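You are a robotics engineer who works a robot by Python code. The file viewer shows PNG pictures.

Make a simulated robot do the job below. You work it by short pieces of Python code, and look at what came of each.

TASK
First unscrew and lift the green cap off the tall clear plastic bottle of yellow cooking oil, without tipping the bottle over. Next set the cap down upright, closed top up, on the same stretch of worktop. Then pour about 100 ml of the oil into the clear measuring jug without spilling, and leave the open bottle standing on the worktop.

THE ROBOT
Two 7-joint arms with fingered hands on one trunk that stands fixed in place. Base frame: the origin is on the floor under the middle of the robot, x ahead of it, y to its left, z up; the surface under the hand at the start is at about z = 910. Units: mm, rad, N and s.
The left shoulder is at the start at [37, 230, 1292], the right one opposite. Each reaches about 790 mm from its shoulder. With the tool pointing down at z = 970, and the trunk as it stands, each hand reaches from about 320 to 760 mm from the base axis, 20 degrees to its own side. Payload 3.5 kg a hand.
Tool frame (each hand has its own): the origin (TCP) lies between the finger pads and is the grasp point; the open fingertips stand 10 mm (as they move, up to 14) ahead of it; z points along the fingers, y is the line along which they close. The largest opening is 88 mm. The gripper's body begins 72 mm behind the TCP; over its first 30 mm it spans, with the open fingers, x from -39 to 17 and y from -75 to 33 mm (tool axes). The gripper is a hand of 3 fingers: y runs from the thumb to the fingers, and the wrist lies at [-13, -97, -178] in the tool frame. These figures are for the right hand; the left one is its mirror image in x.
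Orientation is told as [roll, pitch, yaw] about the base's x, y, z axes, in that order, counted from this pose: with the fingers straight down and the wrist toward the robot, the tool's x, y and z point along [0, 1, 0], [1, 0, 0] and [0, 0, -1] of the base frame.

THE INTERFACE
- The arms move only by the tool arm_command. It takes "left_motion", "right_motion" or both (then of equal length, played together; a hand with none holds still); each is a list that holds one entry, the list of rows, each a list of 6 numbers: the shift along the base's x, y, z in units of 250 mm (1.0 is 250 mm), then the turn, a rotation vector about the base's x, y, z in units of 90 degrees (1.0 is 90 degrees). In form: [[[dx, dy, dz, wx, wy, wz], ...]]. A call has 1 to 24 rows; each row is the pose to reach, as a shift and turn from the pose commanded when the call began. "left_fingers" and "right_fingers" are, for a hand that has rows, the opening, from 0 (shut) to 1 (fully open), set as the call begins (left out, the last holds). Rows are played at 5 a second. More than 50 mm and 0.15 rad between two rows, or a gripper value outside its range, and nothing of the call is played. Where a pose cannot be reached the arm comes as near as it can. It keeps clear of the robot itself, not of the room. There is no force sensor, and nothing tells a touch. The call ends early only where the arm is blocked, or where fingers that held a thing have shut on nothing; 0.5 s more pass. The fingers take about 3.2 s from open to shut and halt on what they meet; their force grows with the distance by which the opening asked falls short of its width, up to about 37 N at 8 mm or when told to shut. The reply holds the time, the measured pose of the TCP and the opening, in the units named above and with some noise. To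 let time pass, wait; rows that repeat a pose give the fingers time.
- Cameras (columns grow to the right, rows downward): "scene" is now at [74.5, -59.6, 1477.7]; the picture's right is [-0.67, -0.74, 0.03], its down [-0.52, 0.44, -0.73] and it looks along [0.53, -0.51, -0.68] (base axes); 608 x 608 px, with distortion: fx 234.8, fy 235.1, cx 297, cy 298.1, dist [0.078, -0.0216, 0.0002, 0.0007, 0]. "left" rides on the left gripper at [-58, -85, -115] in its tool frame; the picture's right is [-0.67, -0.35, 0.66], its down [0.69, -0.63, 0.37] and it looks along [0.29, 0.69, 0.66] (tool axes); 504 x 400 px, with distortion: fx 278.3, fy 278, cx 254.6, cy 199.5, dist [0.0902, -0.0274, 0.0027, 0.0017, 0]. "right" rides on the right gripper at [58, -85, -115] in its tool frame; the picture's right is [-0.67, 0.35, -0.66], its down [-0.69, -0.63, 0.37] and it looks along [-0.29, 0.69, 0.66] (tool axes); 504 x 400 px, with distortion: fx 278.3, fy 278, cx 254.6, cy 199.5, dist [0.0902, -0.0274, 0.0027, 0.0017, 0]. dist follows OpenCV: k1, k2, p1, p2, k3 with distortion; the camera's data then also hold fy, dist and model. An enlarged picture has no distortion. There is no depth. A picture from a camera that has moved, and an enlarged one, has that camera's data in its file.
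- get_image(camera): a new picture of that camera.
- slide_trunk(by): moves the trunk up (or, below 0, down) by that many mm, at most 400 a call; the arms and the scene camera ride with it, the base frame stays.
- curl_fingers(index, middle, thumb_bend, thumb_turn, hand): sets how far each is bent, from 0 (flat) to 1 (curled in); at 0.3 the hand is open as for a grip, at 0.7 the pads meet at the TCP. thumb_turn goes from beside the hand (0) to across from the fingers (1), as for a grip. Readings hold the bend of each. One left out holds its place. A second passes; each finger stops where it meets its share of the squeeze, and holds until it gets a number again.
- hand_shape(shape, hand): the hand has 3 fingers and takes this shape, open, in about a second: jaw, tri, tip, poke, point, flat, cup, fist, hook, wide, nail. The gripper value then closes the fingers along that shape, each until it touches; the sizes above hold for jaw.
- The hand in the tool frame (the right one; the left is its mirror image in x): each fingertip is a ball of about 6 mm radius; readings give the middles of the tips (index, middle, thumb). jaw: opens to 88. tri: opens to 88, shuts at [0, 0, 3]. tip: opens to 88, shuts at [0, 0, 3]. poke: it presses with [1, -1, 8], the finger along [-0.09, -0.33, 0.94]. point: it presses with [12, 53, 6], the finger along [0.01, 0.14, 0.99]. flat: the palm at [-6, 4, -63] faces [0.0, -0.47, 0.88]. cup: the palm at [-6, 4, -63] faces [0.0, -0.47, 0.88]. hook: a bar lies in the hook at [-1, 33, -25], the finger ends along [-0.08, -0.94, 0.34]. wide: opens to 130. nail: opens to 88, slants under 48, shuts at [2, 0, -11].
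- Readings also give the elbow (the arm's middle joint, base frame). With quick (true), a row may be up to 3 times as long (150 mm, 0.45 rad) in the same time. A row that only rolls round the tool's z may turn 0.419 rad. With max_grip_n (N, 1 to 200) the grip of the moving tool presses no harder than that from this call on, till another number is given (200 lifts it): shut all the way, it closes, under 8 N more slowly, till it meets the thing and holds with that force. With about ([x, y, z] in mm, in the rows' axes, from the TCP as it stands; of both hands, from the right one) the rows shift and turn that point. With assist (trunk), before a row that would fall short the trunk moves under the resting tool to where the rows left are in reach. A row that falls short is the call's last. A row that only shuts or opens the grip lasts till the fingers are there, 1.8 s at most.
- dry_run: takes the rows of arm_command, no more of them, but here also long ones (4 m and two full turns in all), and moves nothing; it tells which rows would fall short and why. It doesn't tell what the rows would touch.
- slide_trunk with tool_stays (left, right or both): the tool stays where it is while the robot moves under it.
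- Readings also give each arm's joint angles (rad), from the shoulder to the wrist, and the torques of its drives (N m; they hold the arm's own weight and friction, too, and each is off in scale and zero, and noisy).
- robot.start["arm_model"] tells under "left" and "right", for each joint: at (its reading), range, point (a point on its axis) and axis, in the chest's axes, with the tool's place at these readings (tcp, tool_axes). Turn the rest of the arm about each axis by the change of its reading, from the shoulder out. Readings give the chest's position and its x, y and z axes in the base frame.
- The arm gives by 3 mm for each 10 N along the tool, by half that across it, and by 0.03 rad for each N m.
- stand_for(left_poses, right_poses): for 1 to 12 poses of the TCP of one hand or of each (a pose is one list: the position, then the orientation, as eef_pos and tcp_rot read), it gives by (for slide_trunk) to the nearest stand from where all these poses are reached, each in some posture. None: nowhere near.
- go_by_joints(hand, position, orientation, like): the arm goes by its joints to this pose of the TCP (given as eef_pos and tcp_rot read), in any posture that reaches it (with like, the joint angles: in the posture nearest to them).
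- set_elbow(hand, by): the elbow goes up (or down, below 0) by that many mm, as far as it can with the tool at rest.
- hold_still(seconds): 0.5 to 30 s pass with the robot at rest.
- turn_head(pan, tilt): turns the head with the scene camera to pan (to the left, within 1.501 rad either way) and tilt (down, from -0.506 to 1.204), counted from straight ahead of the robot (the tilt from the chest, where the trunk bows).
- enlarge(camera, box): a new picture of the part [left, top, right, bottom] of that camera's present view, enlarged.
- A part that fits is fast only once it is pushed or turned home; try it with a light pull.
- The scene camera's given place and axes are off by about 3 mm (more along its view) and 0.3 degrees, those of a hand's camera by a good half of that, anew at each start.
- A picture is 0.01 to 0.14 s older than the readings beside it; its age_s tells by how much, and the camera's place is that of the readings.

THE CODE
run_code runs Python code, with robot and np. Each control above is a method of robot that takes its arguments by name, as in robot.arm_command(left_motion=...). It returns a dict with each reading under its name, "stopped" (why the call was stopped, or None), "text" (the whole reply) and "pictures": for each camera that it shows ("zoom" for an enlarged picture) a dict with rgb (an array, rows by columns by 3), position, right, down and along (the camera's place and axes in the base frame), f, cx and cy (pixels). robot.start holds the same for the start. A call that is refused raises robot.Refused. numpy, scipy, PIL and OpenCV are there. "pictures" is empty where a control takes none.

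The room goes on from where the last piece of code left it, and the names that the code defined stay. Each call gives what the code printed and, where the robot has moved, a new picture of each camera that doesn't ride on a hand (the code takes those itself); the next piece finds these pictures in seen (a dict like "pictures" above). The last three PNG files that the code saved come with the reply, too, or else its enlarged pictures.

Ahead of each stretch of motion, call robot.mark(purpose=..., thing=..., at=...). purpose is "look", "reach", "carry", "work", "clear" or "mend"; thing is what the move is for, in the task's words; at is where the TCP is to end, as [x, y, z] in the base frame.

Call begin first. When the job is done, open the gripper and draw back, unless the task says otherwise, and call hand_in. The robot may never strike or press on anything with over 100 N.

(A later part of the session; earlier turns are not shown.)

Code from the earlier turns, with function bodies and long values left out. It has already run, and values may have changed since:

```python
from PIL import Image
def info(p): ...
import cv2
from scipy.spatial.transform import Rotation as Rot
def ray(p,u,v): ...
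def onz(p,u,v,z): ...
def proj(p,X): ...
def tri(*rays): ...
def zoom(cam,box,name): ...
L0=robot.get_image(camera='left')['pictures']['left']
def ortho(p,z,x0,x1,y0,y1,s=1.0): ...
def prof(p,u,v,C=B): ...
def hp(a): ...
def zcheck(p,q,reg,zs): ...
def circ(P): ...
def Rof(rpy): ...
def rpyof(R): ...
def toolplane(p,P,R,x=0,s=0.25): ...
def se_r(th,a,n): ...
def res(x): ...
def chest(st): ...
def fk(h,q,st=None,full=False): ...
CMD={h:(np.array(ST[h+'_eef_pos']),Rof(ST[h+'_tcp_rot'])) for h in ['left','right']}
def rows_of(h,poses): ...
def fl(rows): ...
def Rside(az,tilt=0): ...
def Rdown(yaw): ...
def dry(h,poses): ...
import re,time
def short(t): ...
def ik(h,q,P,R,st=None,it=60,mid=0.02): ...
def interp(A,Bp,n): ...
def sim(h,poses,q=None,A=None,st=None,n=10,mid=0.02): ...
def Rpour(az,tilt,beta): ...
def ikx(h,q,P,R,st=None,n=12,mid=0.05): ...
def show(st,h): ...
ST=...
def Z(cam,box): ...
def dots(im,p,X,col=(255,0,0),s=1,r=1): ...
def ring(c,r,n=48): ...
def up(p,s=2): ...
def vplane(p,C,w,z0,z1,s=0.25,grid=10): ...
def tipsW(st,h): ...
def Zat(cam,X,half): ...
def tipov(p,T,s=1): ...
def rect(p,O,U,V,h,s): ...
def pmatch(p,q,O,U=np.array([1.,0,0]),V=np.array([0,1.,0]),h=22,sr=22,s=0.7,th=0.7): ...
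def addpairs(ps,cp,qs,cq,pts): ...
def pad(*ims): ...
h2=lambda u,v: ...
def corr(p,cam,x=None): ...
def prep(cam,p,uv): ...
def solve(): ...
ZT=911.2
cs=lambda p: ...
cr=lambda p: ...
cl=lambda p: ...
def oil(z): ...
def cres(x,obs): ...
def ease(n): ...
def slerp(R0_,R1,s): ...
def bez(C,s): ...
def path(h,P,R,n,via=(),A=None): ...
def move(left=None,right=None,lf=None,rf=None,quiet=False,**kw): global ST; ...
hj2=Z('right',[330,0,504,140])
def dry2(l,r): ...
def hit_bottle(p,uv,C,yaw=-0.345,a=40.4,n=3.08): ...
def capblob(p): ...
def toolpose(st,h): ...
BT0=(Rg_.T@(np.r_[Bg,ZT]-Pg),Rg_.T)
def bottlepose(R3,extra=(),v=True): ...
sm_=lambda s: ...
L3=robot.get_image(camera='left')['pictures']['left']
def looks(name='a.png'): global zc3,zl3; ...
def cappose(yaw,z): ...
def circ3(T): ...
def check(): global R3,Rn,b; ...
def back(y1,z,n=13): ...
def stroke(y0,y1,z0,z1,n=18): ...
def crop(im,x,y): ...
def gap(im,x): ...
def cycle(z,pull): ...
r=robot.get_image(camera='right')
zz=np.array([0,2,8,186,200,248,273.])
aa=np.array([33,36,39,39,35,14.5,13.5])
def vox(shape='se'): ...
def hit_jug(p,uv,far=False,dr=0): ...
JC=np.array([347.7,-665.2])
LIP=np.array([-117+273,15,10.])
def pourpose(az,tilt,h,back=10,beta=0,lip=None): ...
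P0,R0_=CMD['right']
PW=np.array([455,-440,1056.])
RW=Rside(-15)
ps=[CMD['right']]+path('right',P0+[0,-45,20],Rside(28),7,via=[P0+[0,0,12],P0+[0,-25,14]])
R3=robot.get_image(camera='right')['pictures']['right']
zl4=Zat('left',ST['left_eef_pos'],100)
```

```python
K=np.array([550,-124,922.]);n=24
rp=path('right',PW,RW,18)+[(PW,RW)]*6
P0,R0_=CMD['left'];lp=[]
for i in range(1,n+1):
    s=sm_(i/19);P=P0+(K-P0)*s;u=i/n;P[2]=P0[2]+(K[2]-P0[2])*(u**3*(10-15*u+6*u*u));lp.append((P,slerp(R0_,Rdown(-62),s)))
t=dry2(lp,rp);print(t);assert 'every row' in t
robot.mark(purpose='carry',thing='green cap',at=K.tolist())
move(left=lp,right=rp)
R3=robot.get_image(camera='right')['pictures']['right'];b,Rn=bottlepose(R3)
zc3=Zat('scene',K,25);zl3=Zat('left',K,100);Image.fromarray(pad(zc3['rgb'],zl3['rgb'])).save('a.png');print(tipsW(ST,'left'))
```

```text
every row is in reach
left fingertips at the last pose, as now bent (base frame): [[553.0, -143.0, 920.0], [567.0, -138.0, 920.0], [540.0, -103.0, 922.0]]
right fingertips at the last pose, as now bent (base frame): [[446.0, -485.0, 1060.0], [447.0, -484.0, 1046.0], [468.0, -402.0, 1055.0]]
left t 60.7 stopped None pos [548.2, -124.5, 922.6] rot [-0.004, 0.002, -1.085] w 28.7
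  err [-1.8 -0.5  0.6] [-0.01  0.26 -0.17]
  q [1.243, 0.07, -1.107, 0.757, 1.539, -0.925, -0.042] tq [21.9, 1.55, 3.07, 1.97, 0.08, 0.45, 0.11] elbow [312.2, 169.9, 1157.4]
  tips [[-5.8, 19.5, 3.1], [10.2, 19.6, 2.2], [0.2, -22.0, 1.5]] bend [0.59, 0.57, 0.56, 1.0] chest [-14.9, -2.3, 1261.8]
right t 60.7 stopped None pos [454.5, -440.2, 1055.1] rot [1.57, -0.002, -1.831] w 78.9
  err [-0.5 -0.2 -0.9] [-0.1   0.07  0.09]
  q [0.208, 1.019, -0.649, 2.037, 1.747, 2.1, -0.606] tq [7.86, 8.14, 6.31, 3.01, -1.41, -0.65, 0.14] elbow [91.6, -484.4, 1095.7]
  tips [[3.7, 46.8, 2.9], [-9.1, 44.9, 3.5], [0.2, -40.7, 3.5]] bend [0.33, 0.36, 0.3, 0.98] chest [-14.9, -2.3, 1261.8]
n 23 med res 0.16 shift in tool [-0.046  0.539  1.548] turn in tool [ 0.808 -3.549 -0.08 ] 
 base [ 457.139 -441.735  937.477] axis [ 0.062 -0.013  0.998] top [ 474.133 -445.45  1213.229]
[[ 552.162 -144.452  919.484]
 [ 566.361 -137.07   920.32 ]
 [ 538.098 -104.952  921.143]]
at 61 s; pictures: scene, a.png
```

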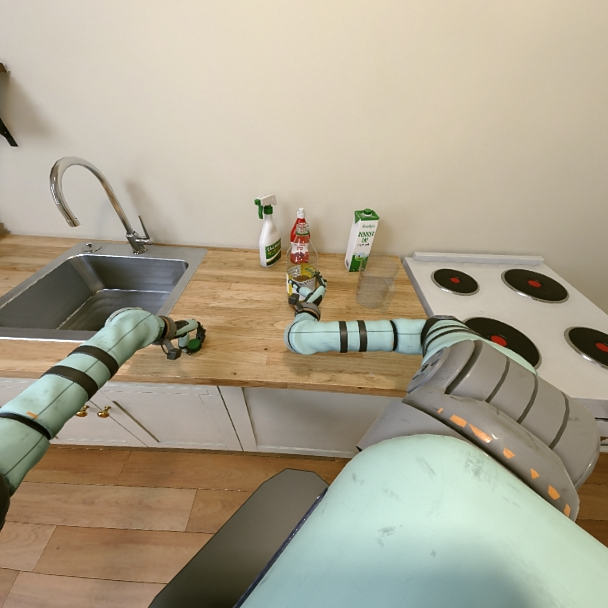

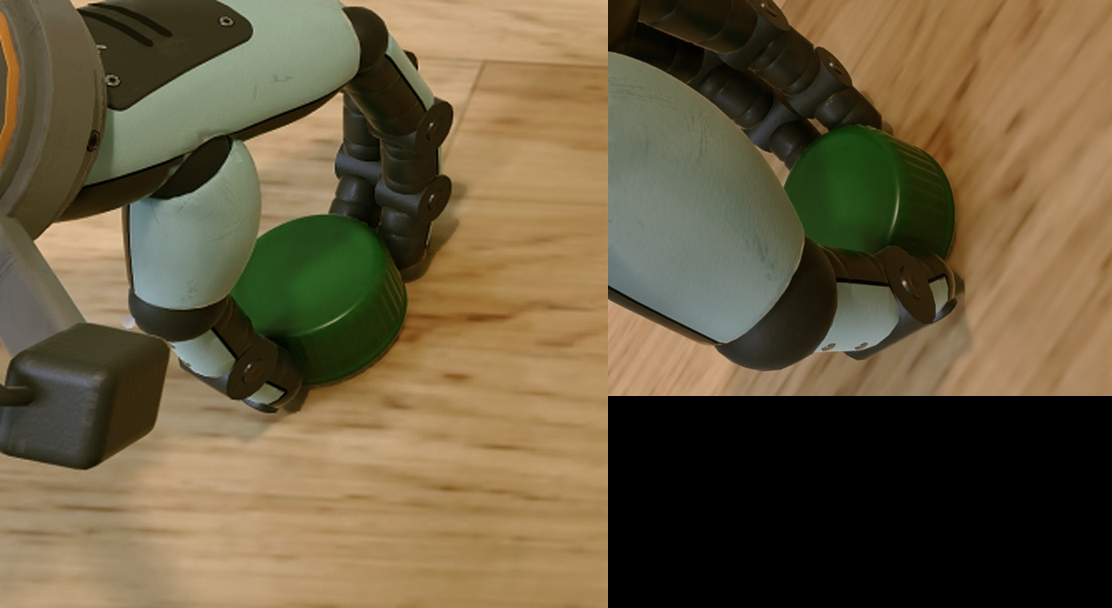

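```python
def campose(P,R):
    q=dict(L3);Pl,Rl=np.array(robot.start['left_eef_pos']),Rof(robot.start['left_tcp_rot'])
    q['position']=P+R@Rl.T@(L0['position']-Pl)
    for k in ('right','down','along'): q[k]=R@Rl.T@L0[k]
    return q
for P in [(560,-150,1010),(570,-190,1000)]:
  for yaw,pit in [(-70,35),(-80,35),(-90,30),(-75,45),(-90,45)]:
    R=Rof([0,-np.radians(pit),np.radians(yaw)]);q=campose(np.array(P),R)
    ps=path('left',P,R,9,via=[K+[0,0,70]])
    print(P,yaw,pit,q['position'].round(),proj(q,[[*JC,915],[*JC,1085]]).round().tolist(),short(dry('left',ps)))
```

```text
(560, -150, 1010) -70 35 [ 458.  -43. 1056.] [[497.0, 8.0], [424.0, -82.0]] (None, 'every row is in reach')
(560, -150, 1010) -80 35 [ 478.  -27. 1056.] [[431.0, 59.0], [368.0, -14.0]] (None, 'every row is in reach')
(560, -150, 1010) -90 30 [ 500.  -19. 1067.] [[367.0, 83.0], [310.0, 19.0]] (None, 'every row is in reach')
(560, -150, 1010) -75 45 [ 466.  -29. 1031.] [[500.0, 66.0], [423.0, -6.0]] (None, 'every row is in reach')
(560, -150, 1010) -90 45 [ 500.   -8. 1031.] [[416.0, 128.0], [356.0, 71.0]] (9, 'row 9: the arm is stretched; short by 4.0 mm and 0.035 rad')
(570, -190, 1000) -70 35 [ 468.  -83. 1046.] [[511.0, -4.0], [430.0, -104.0]] (None, 'every row is in reach')
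(570, -190, 1000) -80 35 [ 488.  -67. 1046.] [[441.0, 48.0], [372.0, -31.0]] (None, 'every row is in reach')
(570, -190, 1000) -90 30 [ 510.  -59. 1057.] [[375.0, 74.0], [314.0, 4.0]] (7, 'row 7: the arm is stretched; short by 12.0 mm and 0.07 rad')
(570, -190, 1000) -75 45 [ 476.  -69. 1021.] [[512.0, 54.0], [428.0, -24.0]] (None, 'every row is in reach')
(570, -190, 1000) -90 45 [ 510.  -48. 1021.] [[424.0, 119.0], [359.0, 57.0]] (7, 'row 7: the arm is stretched; short by 11.0 mm and 0.087 rad')
at 61 s; pictures: scene
```

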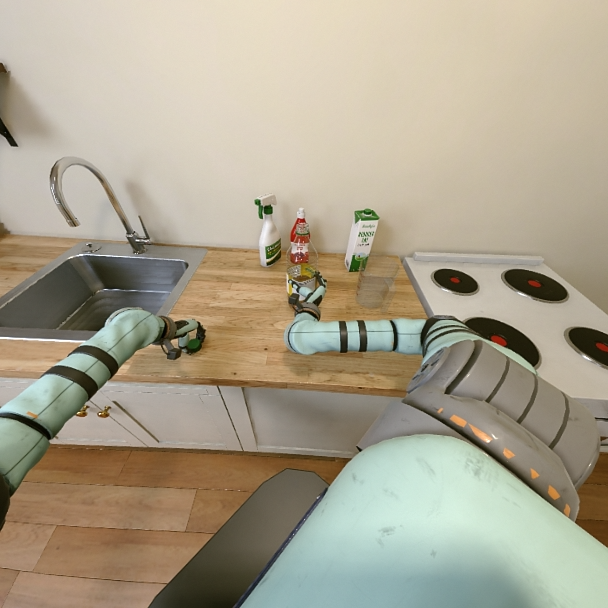

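```python
PV=np.array([550,-155,1012.]);RV=Rof([0,-np.radians(40),np.radians(-85)])
P0,R0_=CMD['left']
ps=[(bez([P0,P0+[0,0,60],PV],s),slerp(R0_,RV,sm_((i-1)/10))) for i,s in enumerate(ease(12))]
t=dry('left',ps);assert 'every row' in t,t
robot.mark(purpose='clear',thing='green cap',at=PV.tolist())
move(left=[CMD['left']],lf=0.55,quiet=True)
move(left=ps,lf=0.8)
R3=robot.get_image(camera='right')['pictures']['right'];b,Rn=bottlepose(R3)
zc3=Zat('scene',K,25);jl0=Zat('left',np.r_[JC,950],42);L3=robot.get_image(camera='left')['pictures']['left']
Image.fromarray(pad(zc3['rgb'],L3['rgb'],jl0['rgb'])).save('a.png')
```

```text
left t 65.0 stopped None pos [548.5, -155.9, 1013.3] rot [-0.009, -0.698, -1.478] w 71.1
  err [-1.5 -0.9  1.3] [-0.03  0.39 -0.01]
  q [1.063, 0.035, -0.555, 0.716, 2.176, -1.054, -1.129] tq [20.33, 0.67, 2.1, 3.25, 0.55, 0.27, 0.09] elbow [293.4, 183.1, 1117.2]
  tips [[-4.7, 41.5, 2.6], [8.7, 40.4, 2.7], [-0.3, -42.7, 3.4]] bend [0.38, 0.38, 0.37, 0.98] chest [-14.8, -2.2, 1261.2]
n 23 med res 0.16 shift in tool [-0.038  0.575  1.446] turn in tool [ 0.805 -3.545 -0.084] 
 base [ 457.036 -441.753  937.485] axis [ 0.061 -0.013  0.998] top [ 474.018 -445.446 1213.238]
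at 65 s; pictures: scene, a.png
```

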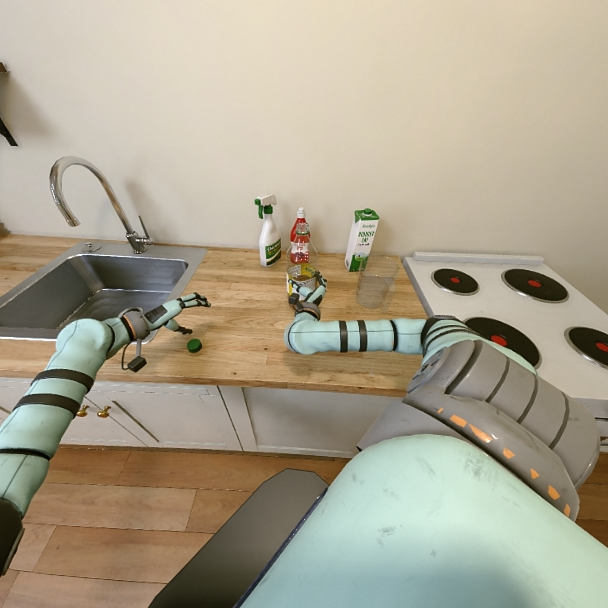

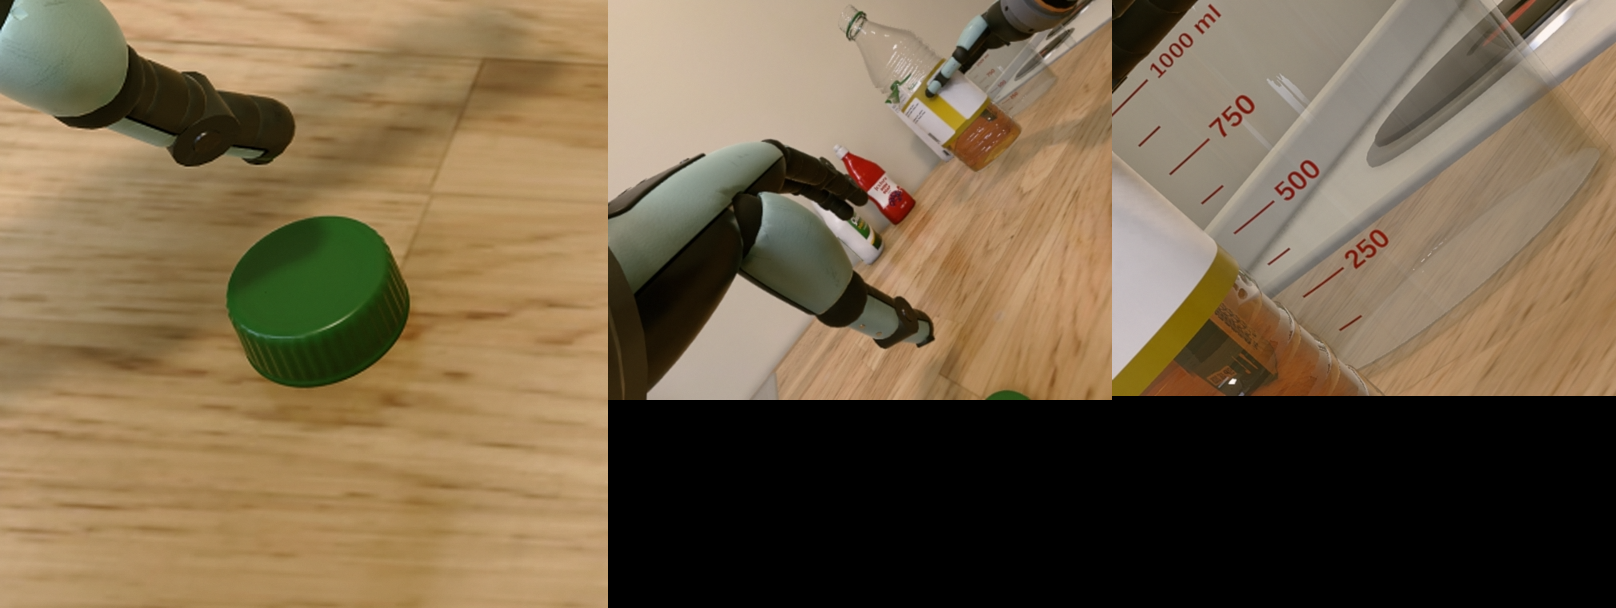

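```python
AZ=-40
th=np.linspace(0,2*np.pi,36,endpoint=False)
SURF=np.vstack([np.c_[se_r(th,np.interp(z,zz,aa)+1.5+(3 if 248<z<260 else 0),np.interp(z,[186,248],[3.05,2]))[:,None]*np.c_[np.cos(th-0.345),np.sin(th-0.345)],np.full(36,z)] for z in np.arange(0,274,3)])
JUG=np.vstack([ring([*JC,z],np.interp(z,[ZT,1055],[48,61]),72) for z in (1055,1045,1030,1010,980,950)]+[np.r_[JC+76*np.array([np.cos(-0.66),np.sin(-0.66)]),1055][None]])
from scipy.spatial import cKDTree
JT=cKDTree(JUG);HP=np.array([[x,y,z] for x in (-24,20) for y in (-57,62) for z in (9,-40,-70)])
def clear(ps):
    out=[]
    for P,R in ps:
        X=np.vstack([P+R@BT0[0]+SURF@(R@BT0[1]).T,P+HP@R.T]);out.append((round(JT.query(X)[0].min()),round(X[:,2].min()-ZT)))
    return out
P1,R1_=pourpose(AZ,76,52,10);P0,R0_=CMD['right'];n=24
ps=[(bez([P0,[P0[0],P0[1]-25,P1[2]+8],P1],s),Rpour(-15+(AZ+15)*sm_(1.3*(i+1)/n),76*s,0)) for i,s in enumerate(ease(n))]
print(P1,clear(ps));t=dry('right',ps);assert 'every row' in t,t
assert min(c[0] for c in clear(ps))>12
robot.mark(purpose='work',thing='oil into the measuring jug',at=P1.tolist())
move(right=ps)
R3=robot.get_image(camera='right')['pictures']['right'];b,Rn=bottlepose(R3);print('tilt',np.degrees(np.arccos(Rn[2,2])))
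zs=Zat('scene',np.r_[JC,1050],45);im=up(zs,1);dots(im,cs(zs),b+ring([0,0,273],15)@Rn.T);dots(im,cs(zs),ring([*JC,1055],60.5),col=(0,0,255))
zl=Zat('left',np.r_[JC+[40,50],1030],110);im2=up(zl,1);dots(im2,cl(zl),b+ring([0,0,273],15)@Rn.T)
Image.fromarray(pad(im,im2,R3['rgb'])).save('a.png')
```

```text
[ 446.096 -532.379 1083.815] [(124, 27), (123, 27), (123, 28), (121, 29), (120, 30), (118, 32), (115, 34), (111, 37), (107, 41), (103, 45), (98, 50), (94, 55), (89, 61), (79, 67), (70, 73), (61, 79), (53, 85), (44, 91), (37, 95), (31, 99), (26, 103), (23, 105), (21, 106), (20, 107)]
right t 69.9 stopped None pos [446.9, -532.7, 1083.6] rot [1.581, 1.326, -2.258] w 79.6
  err [ 0.804 -0.321 -0.215] [-0.11 -0.09  0.06]
  q [0.145, 0.691, 0.178, 2.07, 2.477, 1.965, -0.08] tq [7.7, 8.23, 4.72, 4.35, -0.94, -1.12, 0.12] elbow [82.6, -435.4, 1033.3]
  tips [[3.7, 46.8, 2.9], [-9.1, 44.9, 3.5], [0.7, -40.0, 3.1]] bend [0.33, 0.35, 0.36, 0.98] chest [-14.9, -2.3, 1261.4]
n 23 med res 0.18 shift in tool [-0.443  0.95   2.1  ] turn in tool [ 0.151 -2.219  0.847] 
 base [ 525.517 -448.731 1055.914] axis [-0.595 -0.771  0.227] top [ 361.027 -661.691 1118.624]
tilt 76.88168190912462
at 70 s; pictures: scene, a.png
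```

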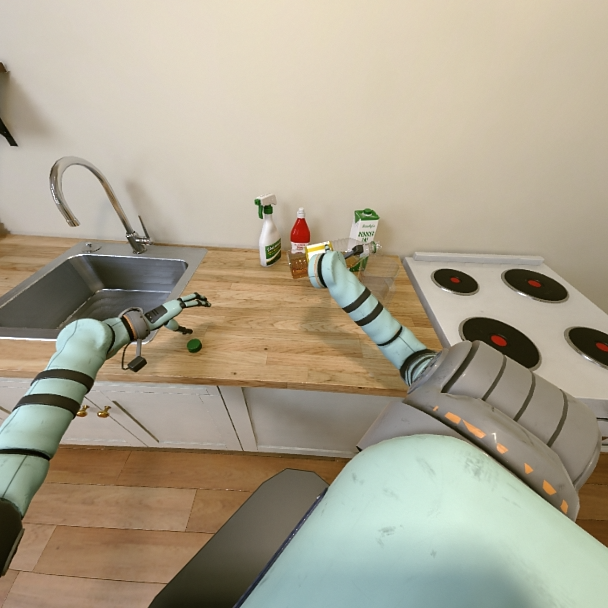

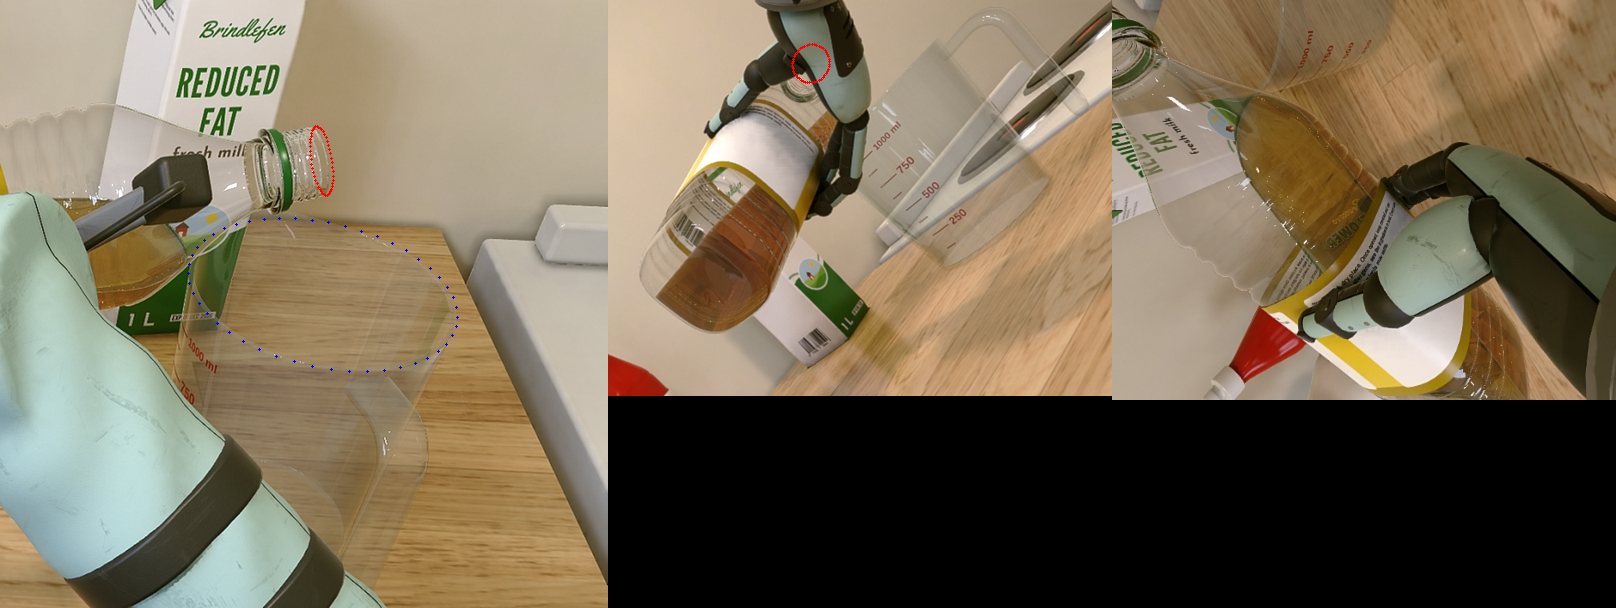

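```python
LIP=np.array([156,17,17.])
def pp(t): return pourpose(AZ,t,np.interp(t,[76,84,88,92],[50,34,28,26]),10)
def tiltpath(t0,t1,n):
    d=CMD['right'][0]-pp(t0)[0]
    return [(pp(t0+(t1-t0)*s)[0]+d*(1-s),pp(t0+(t1-t0)*s)[1]) for s in ease(n)]
ps=tiltpath(76,84,8);print(clear(ps),clear([pp(t) for t in (86,88,90,92,94)]))
move(right=ps);TILT=84
u,v=proj(L3,np.r_[JC,945])[0];JBOX=[int(u-42),int(v-33),int(u+42),int(v+33)]
def pourlook(name='a.png'):
    global R3,b,Rn,zs,jl
    jl=Z('left',JBOX)
    R3=robot.get_image(camera='right')['pictures']['right'];b,Rn=bottlepose(R3);print('tilt',np.degrees(np.arccos(Rn[2,2])))
    zs=Z('scene',[325,225,405,305])
    Image.fromarray(pad(zs['rgb'],jl['rgb'],R3['rgb'])).save(name)
pourlook();jl0=jl
def unwrap(p,z0=905,z1=985,s=0.125,half=70):
    p=cl(p);a0=np.arctan2(*(p['position'][:2]-JC)[::-1]);an=a0+np.radians(np.arange(-half,half,0.2));z=np.arange(z1,z0,-s)
    A,Zz=np.meshgrid(an,z);r=np.interp(Zz,[ZT-50,1055],[43.3,60])-0.5
    uv=proj(p,np.c_[(JC[0]+r*np.cos(A)).ravel(),(JC[1]+r*np.sin(A)).ravel(),Zz.ravel()]).reshape(*A.shape,2).astype(np.float32)
    return uv,z
UV,UZ=unwrap(jl0)
uw=lambda p:cv2.remap(p['rgb'],UV[...,0],UV[...,1],cv2.INTER_LINEAR)
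im=uw(jl0)
for z in (914,930.8,947,962.75,977.6): im[int((985-z)/0.125),::4]=(0,0,255)
Image.fromarray(im).save('b.png')
```

```text
[(20, 107), (19, 108), (19, 109), (18, 110), (18, 112), (17, 113), (16, 114), (16, 114)] [(16, 117), (15, 121), (16, 126), (17, 130), (19, 134)]
right t 71.9 stopped None pos [441.9, -527.0, 1088.7] rot [1.537, 1.467, -2.299] w 77.7
  err [-0.073 -0.597 -0.9  ] [0.17 0.12 0.2 ]
  q [0.134, 0.639, 0.255, 2.117, 2.555, 1.946, -0.047] tq [8.17, 8.73, 4.37, 4.36, -0.75, -1.04, 0.02] elbow [80.3, -424.0, 1029.6]
  tips [[5.6, 45.3, 4.3], [-8.1, 44.8, 3.0], [-3.1, -40.2, 2.8]] bend [0.34, 0.35, 0.3, 1.0] chest [-14.9, -2.2, 1261.4]
n 23 med res 0.24 shift in tool [-2.675 -0.188  0.616] turn in tool [-0.656 -3.03  -3.512] 
 base [ 520.263 -437.718 1069.535] axis [-0.589 -0.791  0.163] top [ 357.478 -656.404 1114.468]
tilt 80.640745423251
at 73 s; pictures: scene, a.png, b.png
```

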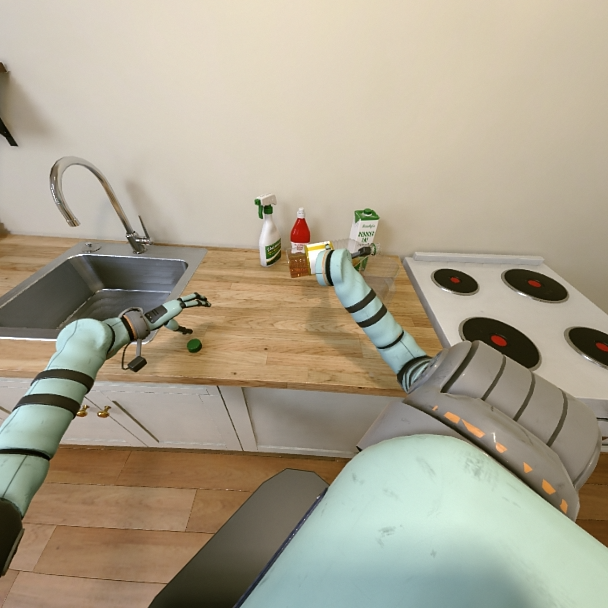

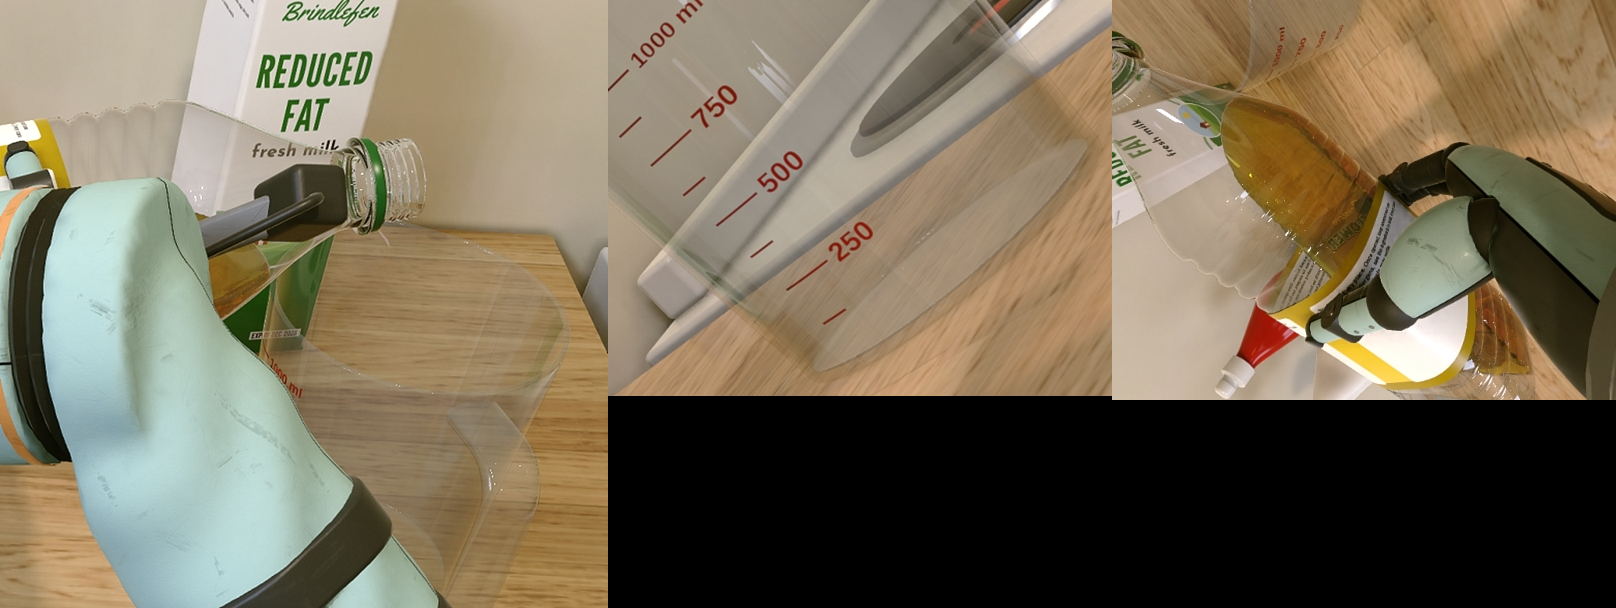

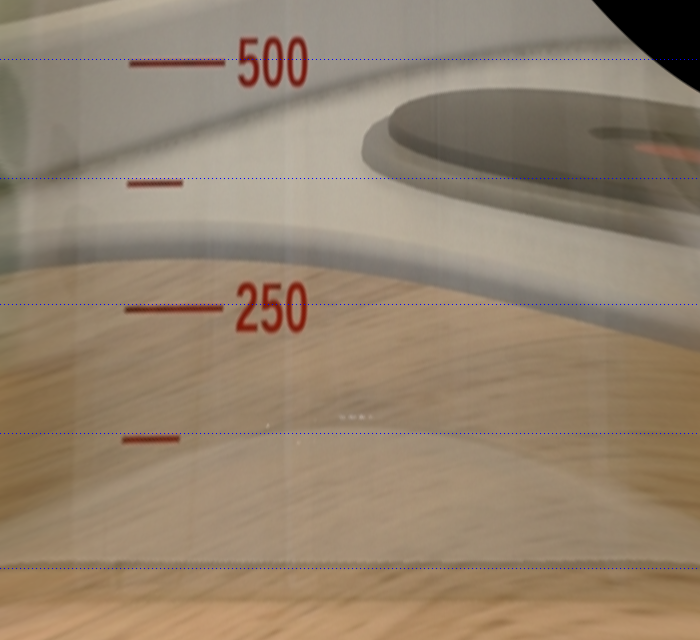

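```python
Vx,dv=vox('se');Ry=Rot.from_euler('z',-0.345).as_matrix();Vb=Vx@Ry.T
def level(b,Rn,V=460):
    h=(Vb@Rn[2])+b[2];L=np.partition(h,int(V/dv))[int(V/dv)];lip=(b+ring([0,0,273],13.5)@Rn.T)[:,2].min();return L,lip
L,lip=level(b,Rn);print(L,lip)
thf=np.linspace(0,2*np.pi,180,endpoint=False)
INN=np.vstack([np.c_[se_r(thf,np.interp(z,zz,aa),np.interp(z,[186,248],[3.05,2]))[:,None]*np.c_[np.cos(thf-0.345),np.sin(thf-0.345)],np.full(180,z)] for z in np.arange(0,274,2)])
def oilov(name='c.png'):
    L,lip=level(b,Rn);X=b+INN@Rn.T;X=X[np.abs(X[:,2]-L)<0.3];print('level',L,'lip',lip)
    zr_=Z('right',[0,20,290,280]);im=up(zr_,1);dots(im,cr(zr_),X)
    zl=Zat('left',b+Rn@[0,0,100],70);im2=up(zl,1);dots(im2,cl(zl),X);Image.fromarray(pad(im,im2)).resize((1512,594)).save(name)
oilov()
rin=lambda z:48.0+0.06*(z-913)
def vol(z): z=max(z,913.2);return np.pi*rin((z+913.2)/2)**2*(z-913.2)/1000
def farmap(p):
    p=cl(p);a0=np.arctan2(*(p['position'][:2]-JC)[::-1])+np.pi;an=a0+np.radians(np.arange(-55,55,0.5));z=np.arange(960,900,-0.1)
    A,Zz=np.meshgrid(an,z);r=rin(Zz)
    return proj(p,np.c_[(JC[0]+r*np.cos(A)).ravel(),(JC[1]+r*np.sin(A)).ravel(),Zz.ravel()]).reshape(*A.shape,2).astype(np.float32),z
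FUV,FZ=farmap(jl0)
fw=lambda p:cv2.remap(p['rgb'].astype(np.float32),FUV[...,0],FUV[...,1],cv2.INTER_LINEAR)
br=lambda a:np.log((a[...,2]+3)/(a[...,0]+3))
F0=br(fw(jl0));pr=np.median(F0,1);g=np.convolve(pr,np.r_[np.ones(10),-np.ones(10)],'same');k=(FZ<925)&(FZ>903);print('empty floor far edge',FZ[k][g[k].argmax()])
def readvol(p,thr=0.12):
    d=np.median(F0-br(fw(p)),1);d-=np.median(d[:60]);ref=np.median(d[(FZ<911)&(FZ>903)])
    if ref<thr: return 0.,ref,0
    z=FZ[np.flatnonzero(d>ref/2)[0]];return vol(z),ref,z
t0=time.time();print(readvol(Z('left',JBOX)),time.time()-t0)
```

```text
1081.2823896143973 1100.6114785278614
level 1081.2823896143973 lip 1100.6114785278614
empty floor far edge 913.2999999999894
(0.0, np.float32(-0.00049056485), 0) 1.0006678104400635
at 73 s; pictures: c.png
```

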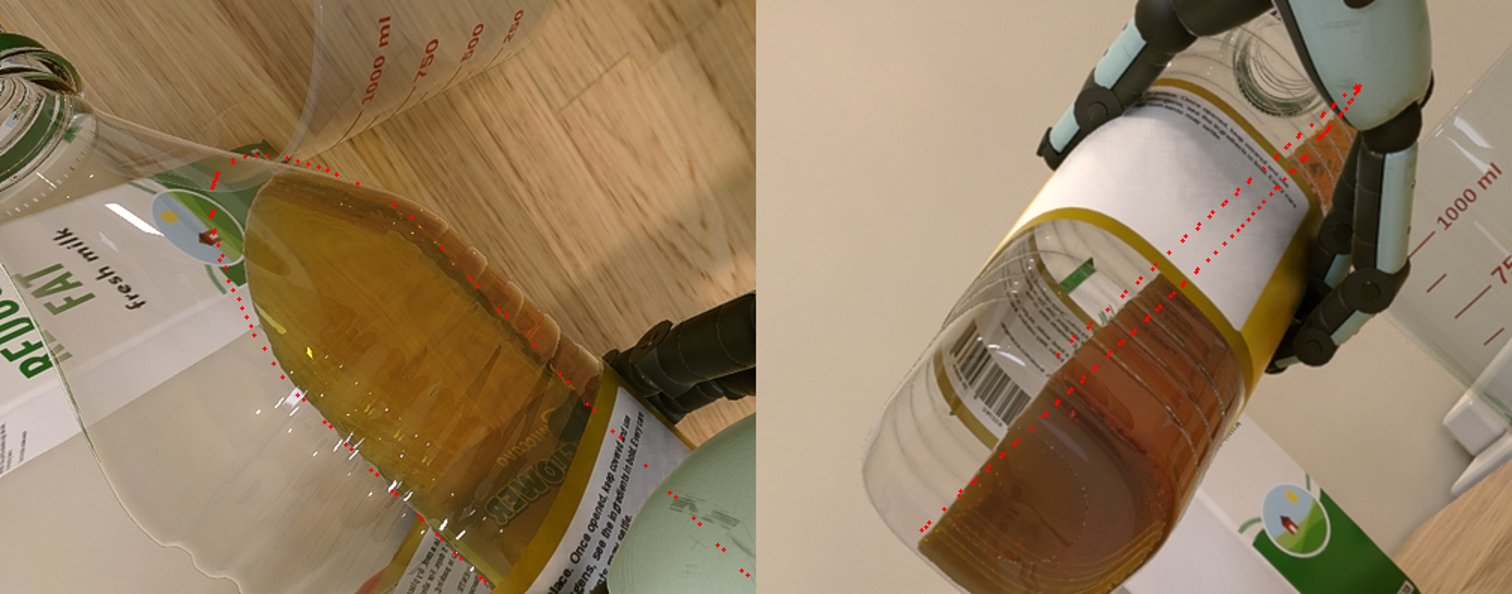

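```python
LOG=[]
def tiltto(t,n,**k):
    global TILT
    move(right=tiltpath(TILT,t,n),**k);TILT=t
def cutoff():
    global TILT
    ps=[pp(TILT-d) for d in (4,8,11,12)];move(right=ps,quiet=True);TILT-=12
def watch(nmax=30,idle=2,slow=0.8):
    last=LOG[-1][1] if LOG else 0.;still=0
    for i in range(nmax):
        r=robot.enlarge(camera='left',box=JBOX);p=r['pictures']['zoom'];V,ref,z=readvol(p);dV=V-last;last=V
        LOG.append((r.get('time_s'),V,TILT,p));print((r.get('time_s'),round(V,1),round(float(ref),2)),end=' ')
        if V+(2.0 if i else 1.0)*max(dV,0)>=99: cutoff();return 'cut'
        still=still+1 if dV<slow else 0
        if still>=idle: return 'idle'
    return 'long'
robot.mark(purpose='work',thing='oil into the measuring jug',at=pp(91)[0].tolist())
tiltto(89,7,quiet=True);print(watch());show(ST,'right')
pourlook();oilov();print(readvol(jl))
```

```text
(None, 0.0, 0.0) (None, 0.0, 0.0) idle
right t 74.2 stopped None pos [443.0, -526.5, 1096.8] rot [1.315, 1.555, -2.521] w 77.7
  err [1.445 0.4   0.025] [0.24 0.1  0.21]
  q [0.14, 0.625, 0.302, 2.131, 2.618, 1.93, -0.016] tq [8.15, 8.78, 3.99, 3.99, -0.68, -1.12, 0.03] elbow [84.0, -421.6, 1026.6]
  tips [[5.6, 45.3, 4.3], [-8.1, 44.8, 3.0], [-2.3, -39.2, 2.8]] bend [0.34, 0.35, 0.3, 1.0] chest [-14.9, -2.2, 1261.5]
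n 23 med res 0.16 shift in tool [-1.502  0.971  1.189] turn in tool [-0.373 -2.602 -3.402] 
 base [ 522.558 -438.087 1087.255] axis [-0.602 -0.795  0.073] top [ 356.179 -657.748 1107.486]
tilt 85.80106477940657
level 1089.0809292491515 lip 1093.782199455318
(0.0, np.float32(-0.0003507454), 0)
at 75 s; pictures: scene, a.png, c.png
```

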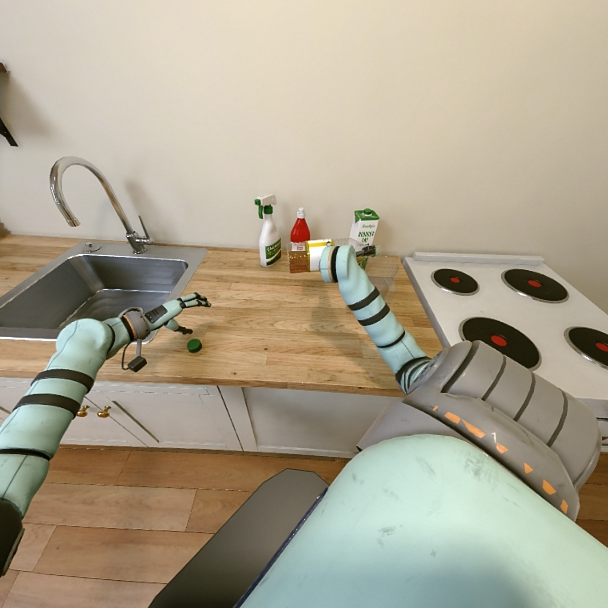

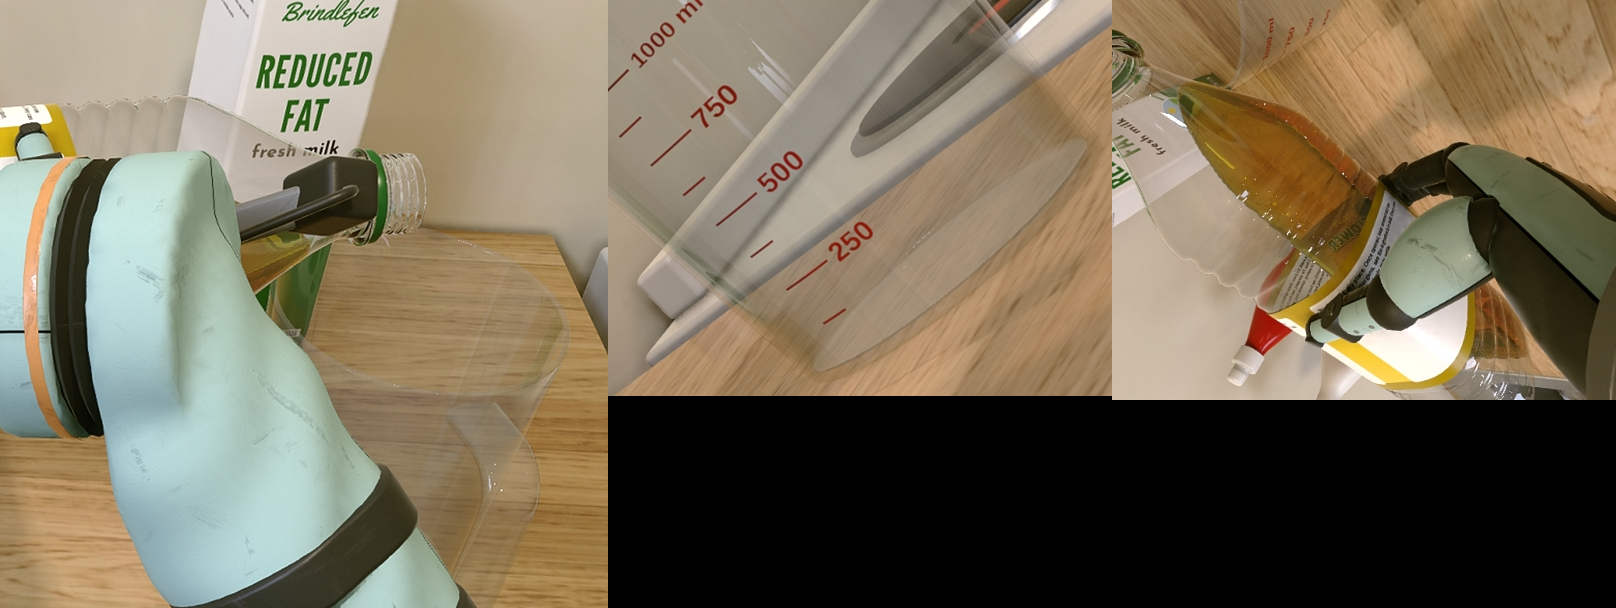

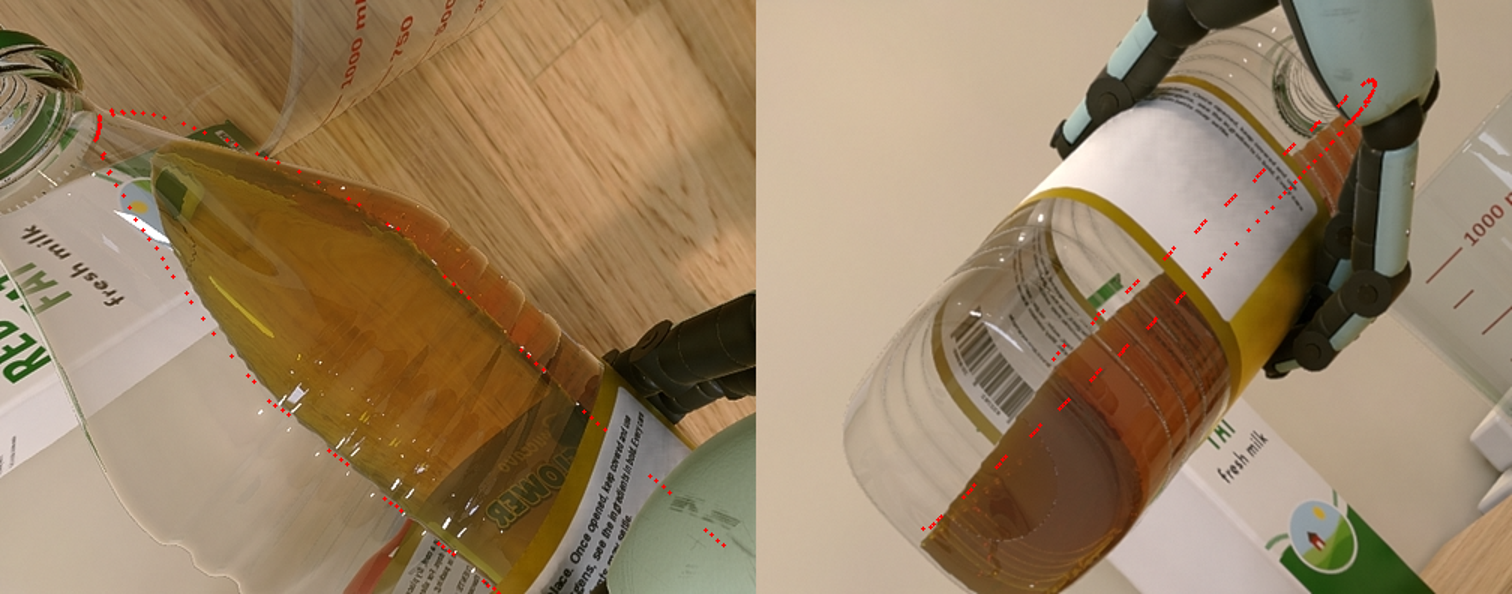

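```python
print(short(dry('right',[pp(t) for t in (92,95,98,101)])))
tiltto(92,5,quiet=True);print(watch());show(ST,'right')
pourlook();print(readvol(jl))
```

```text
(None, 'every row is in reach')
(None, 0.0, 0.0) (None, 0.0, 0.0) idle
right t 75.9 stopped None pos [440.6, -526.8, 1103.6] rot [-1.589, 1.538, 0.853] w 77.6
  err [-0.338  0.837  0.166] [-0.11  0.05 -0.08]
  q [0.147, 0.611, 0.339, 2.142, 2.653, 1.922, -0.01] tq [8.11, 8.24, 3.76, 4.01, -0.67, -1.12, 0.01] elbow [84.1, -416.7, 1025.3]
  tips [[5.6, 45.3, 4.3], [-8.1, 44.8, 3.0], [-3.3, -40.5, 3.7]] bend [0.34, 0.35, 0.3, 1.0] chest [-15.0, -2.2, 1261.5]
n 23 med res 0.16 shift in tool [-1.433  1.1    1.624] turn in tool [-0.434 -2.632 -2.787] 
 base [ 521.109 -438.853 1100.926] axis [-0.608 -0.794  0.015] top [ 353.188 -658.233 1104.992]
tilt 89.1567597134227
(0.0, np.float32(8.40947e-05), 0)
at 79 s; pictures: scene, a.png
```

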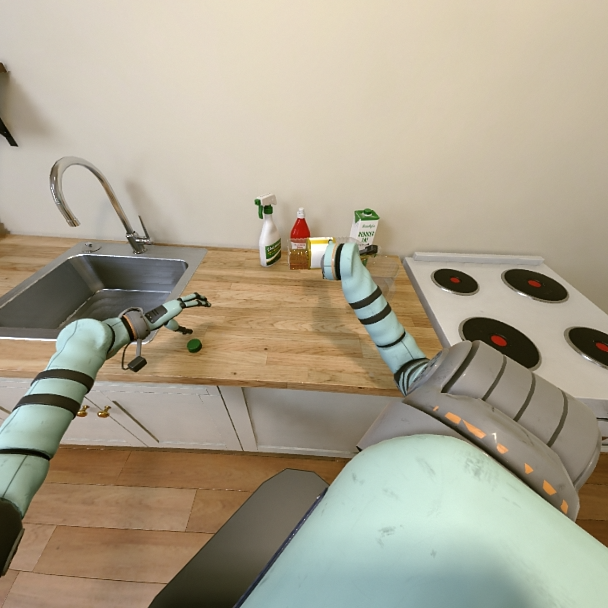

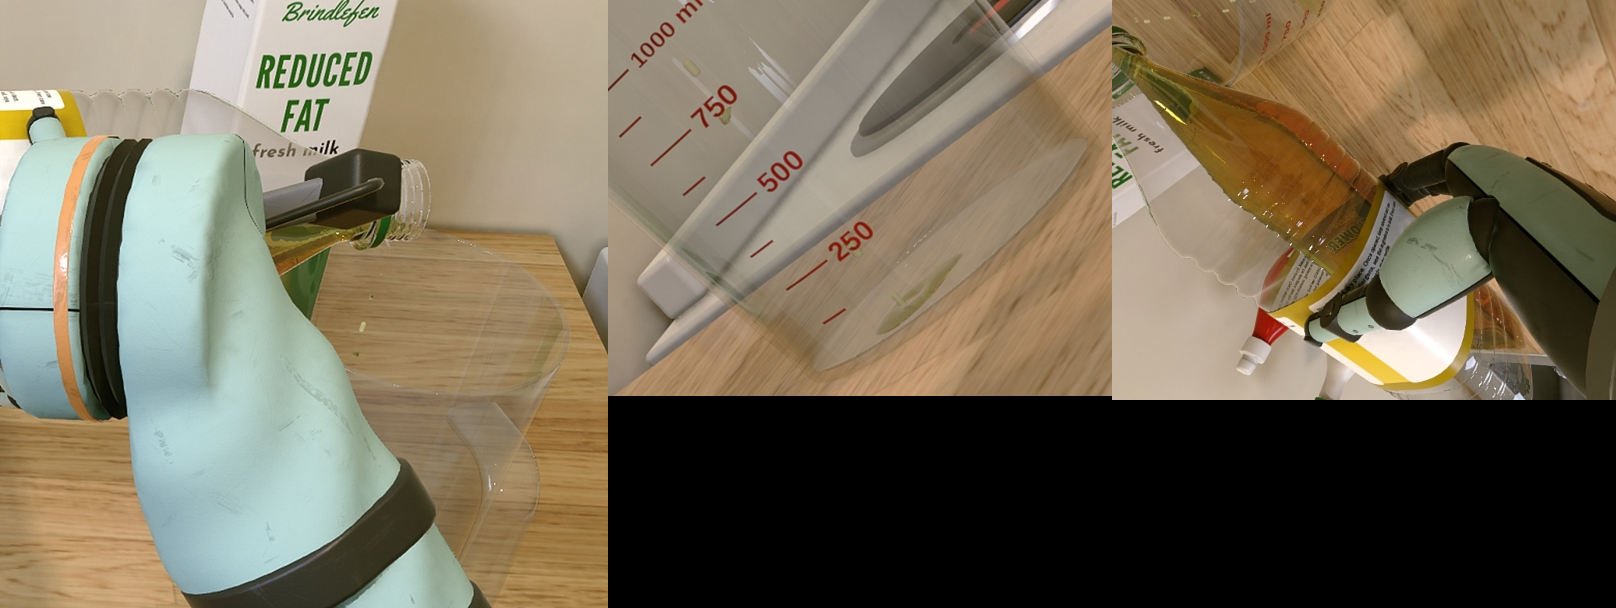

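```python
def pp(t): return pourpose(AZ,t,np.interp(t,[76,84,88,92],[54,38,30,26]),-2)
tiltto(93.7,3,quiet=True);print(ST['time_s']);print(watch(nmax=3))
jl=LOG[-1][3];zs=Z('scene',[325,225,405,305])
Image.fromarray(pad(zs['rgb'],jl['rgb'],np.clip(fw(jl),0,255).astype(np.uint8))).save('a.png')
```

```text
84.3
(None, 0.0, 0.1) (None, np.float64(35.7), 0.15) cut
at 88 s; pictures: scene, a.png
```

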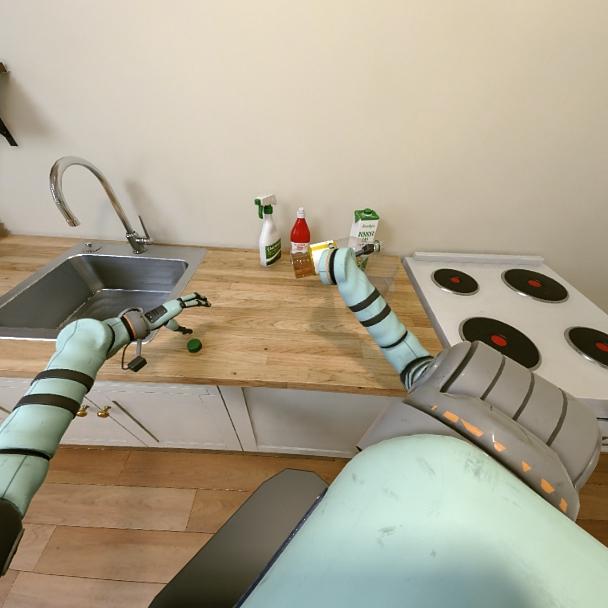

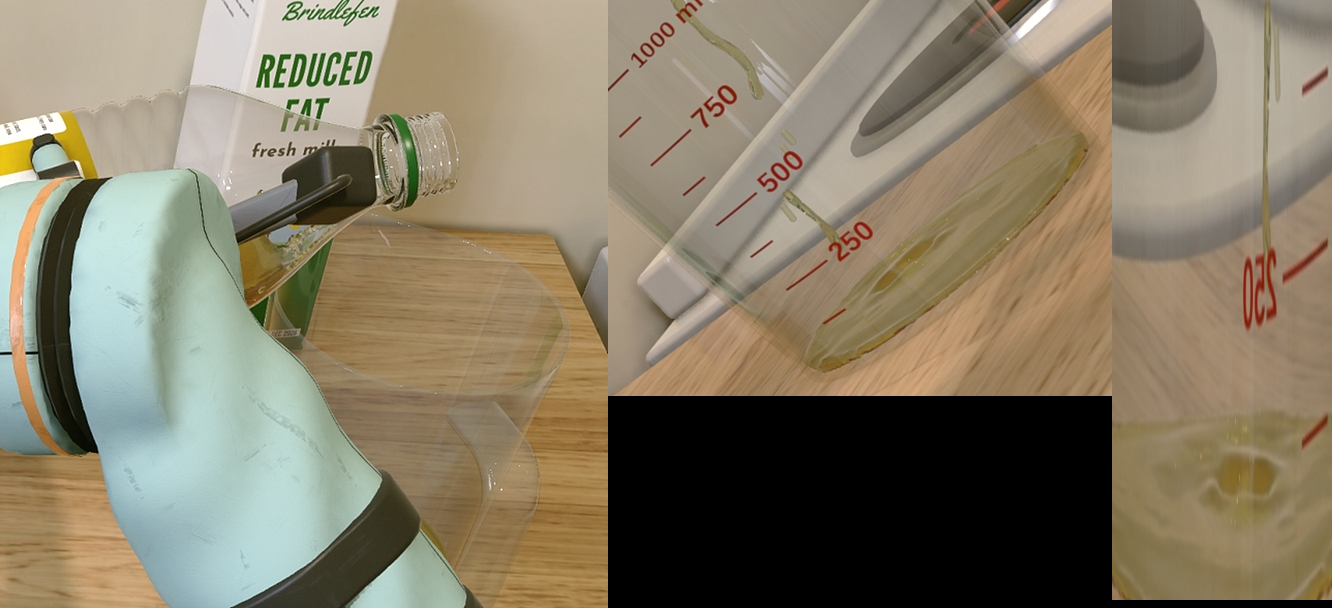

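```python
print([readvol(l[3],0.05) for l in LOG[-2:]],ST['time_s'])
prev=LOG[-2][3]
pourlook();print(readvol(jl,0.05));print([readvol(Z('left',JBOX),0.05) for i in range(2)])
im=uw(jl)
for z in (913.2,926.8,930.1): im[int((985-z)/0.125),::4]=(0,0,255)
Image.fromarray(pad(im,np.clip(fw(jl),0,255).astype(np.uint8),prev['rgb'])).save('b.png')
d=np.median(F0-br(fw(jl)),1);print(np.c_[FZ,d][300:560:10].T.round(2))
```

```text
[(np.float64(35.702684616951686), np.float32(0.099618345), np.float64(918.0999999999905)), (np.float64(35.702684616951686), np.float32(0.1460726), np.float64(918.0999999999905))] 86.9
n 23 med res 0.32 shift in tool [-1.51  -0.036  1.114] turn in tool [-0.941 -3.197 -3.682] 
 base [ 512.233 -449.321 1067.097] axis [-0.585 -0.784  0.21 ] top [ 350.702 -665.815 1125.232]
tilt 77.85387554736083
(0.0, np.float32(0.034062218), 0)
[(0.0, np.float32(0.033410184), 0), (0.0, np.float32(0.031495962), 0)]
[[930.   929.   928.   927.   926.   925.   924.   923.   922.   921.   920.   919.   918.   917.   916.   915.   914.   913.   912.   911.   910.
  909.   908.   907.   906.   905.  ]
 [  0.     0.     0.     0.     0.     0.     0.     0.     0.    -0.     0.03  -0.05  -0.04  -0.03  -0.02  -0.02  -0.     0.04   0.06   0.06   0.04
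    0.03   0.03   0.03   0.04   0.04]]
at 88 s; pictures: a.png, b.png
```

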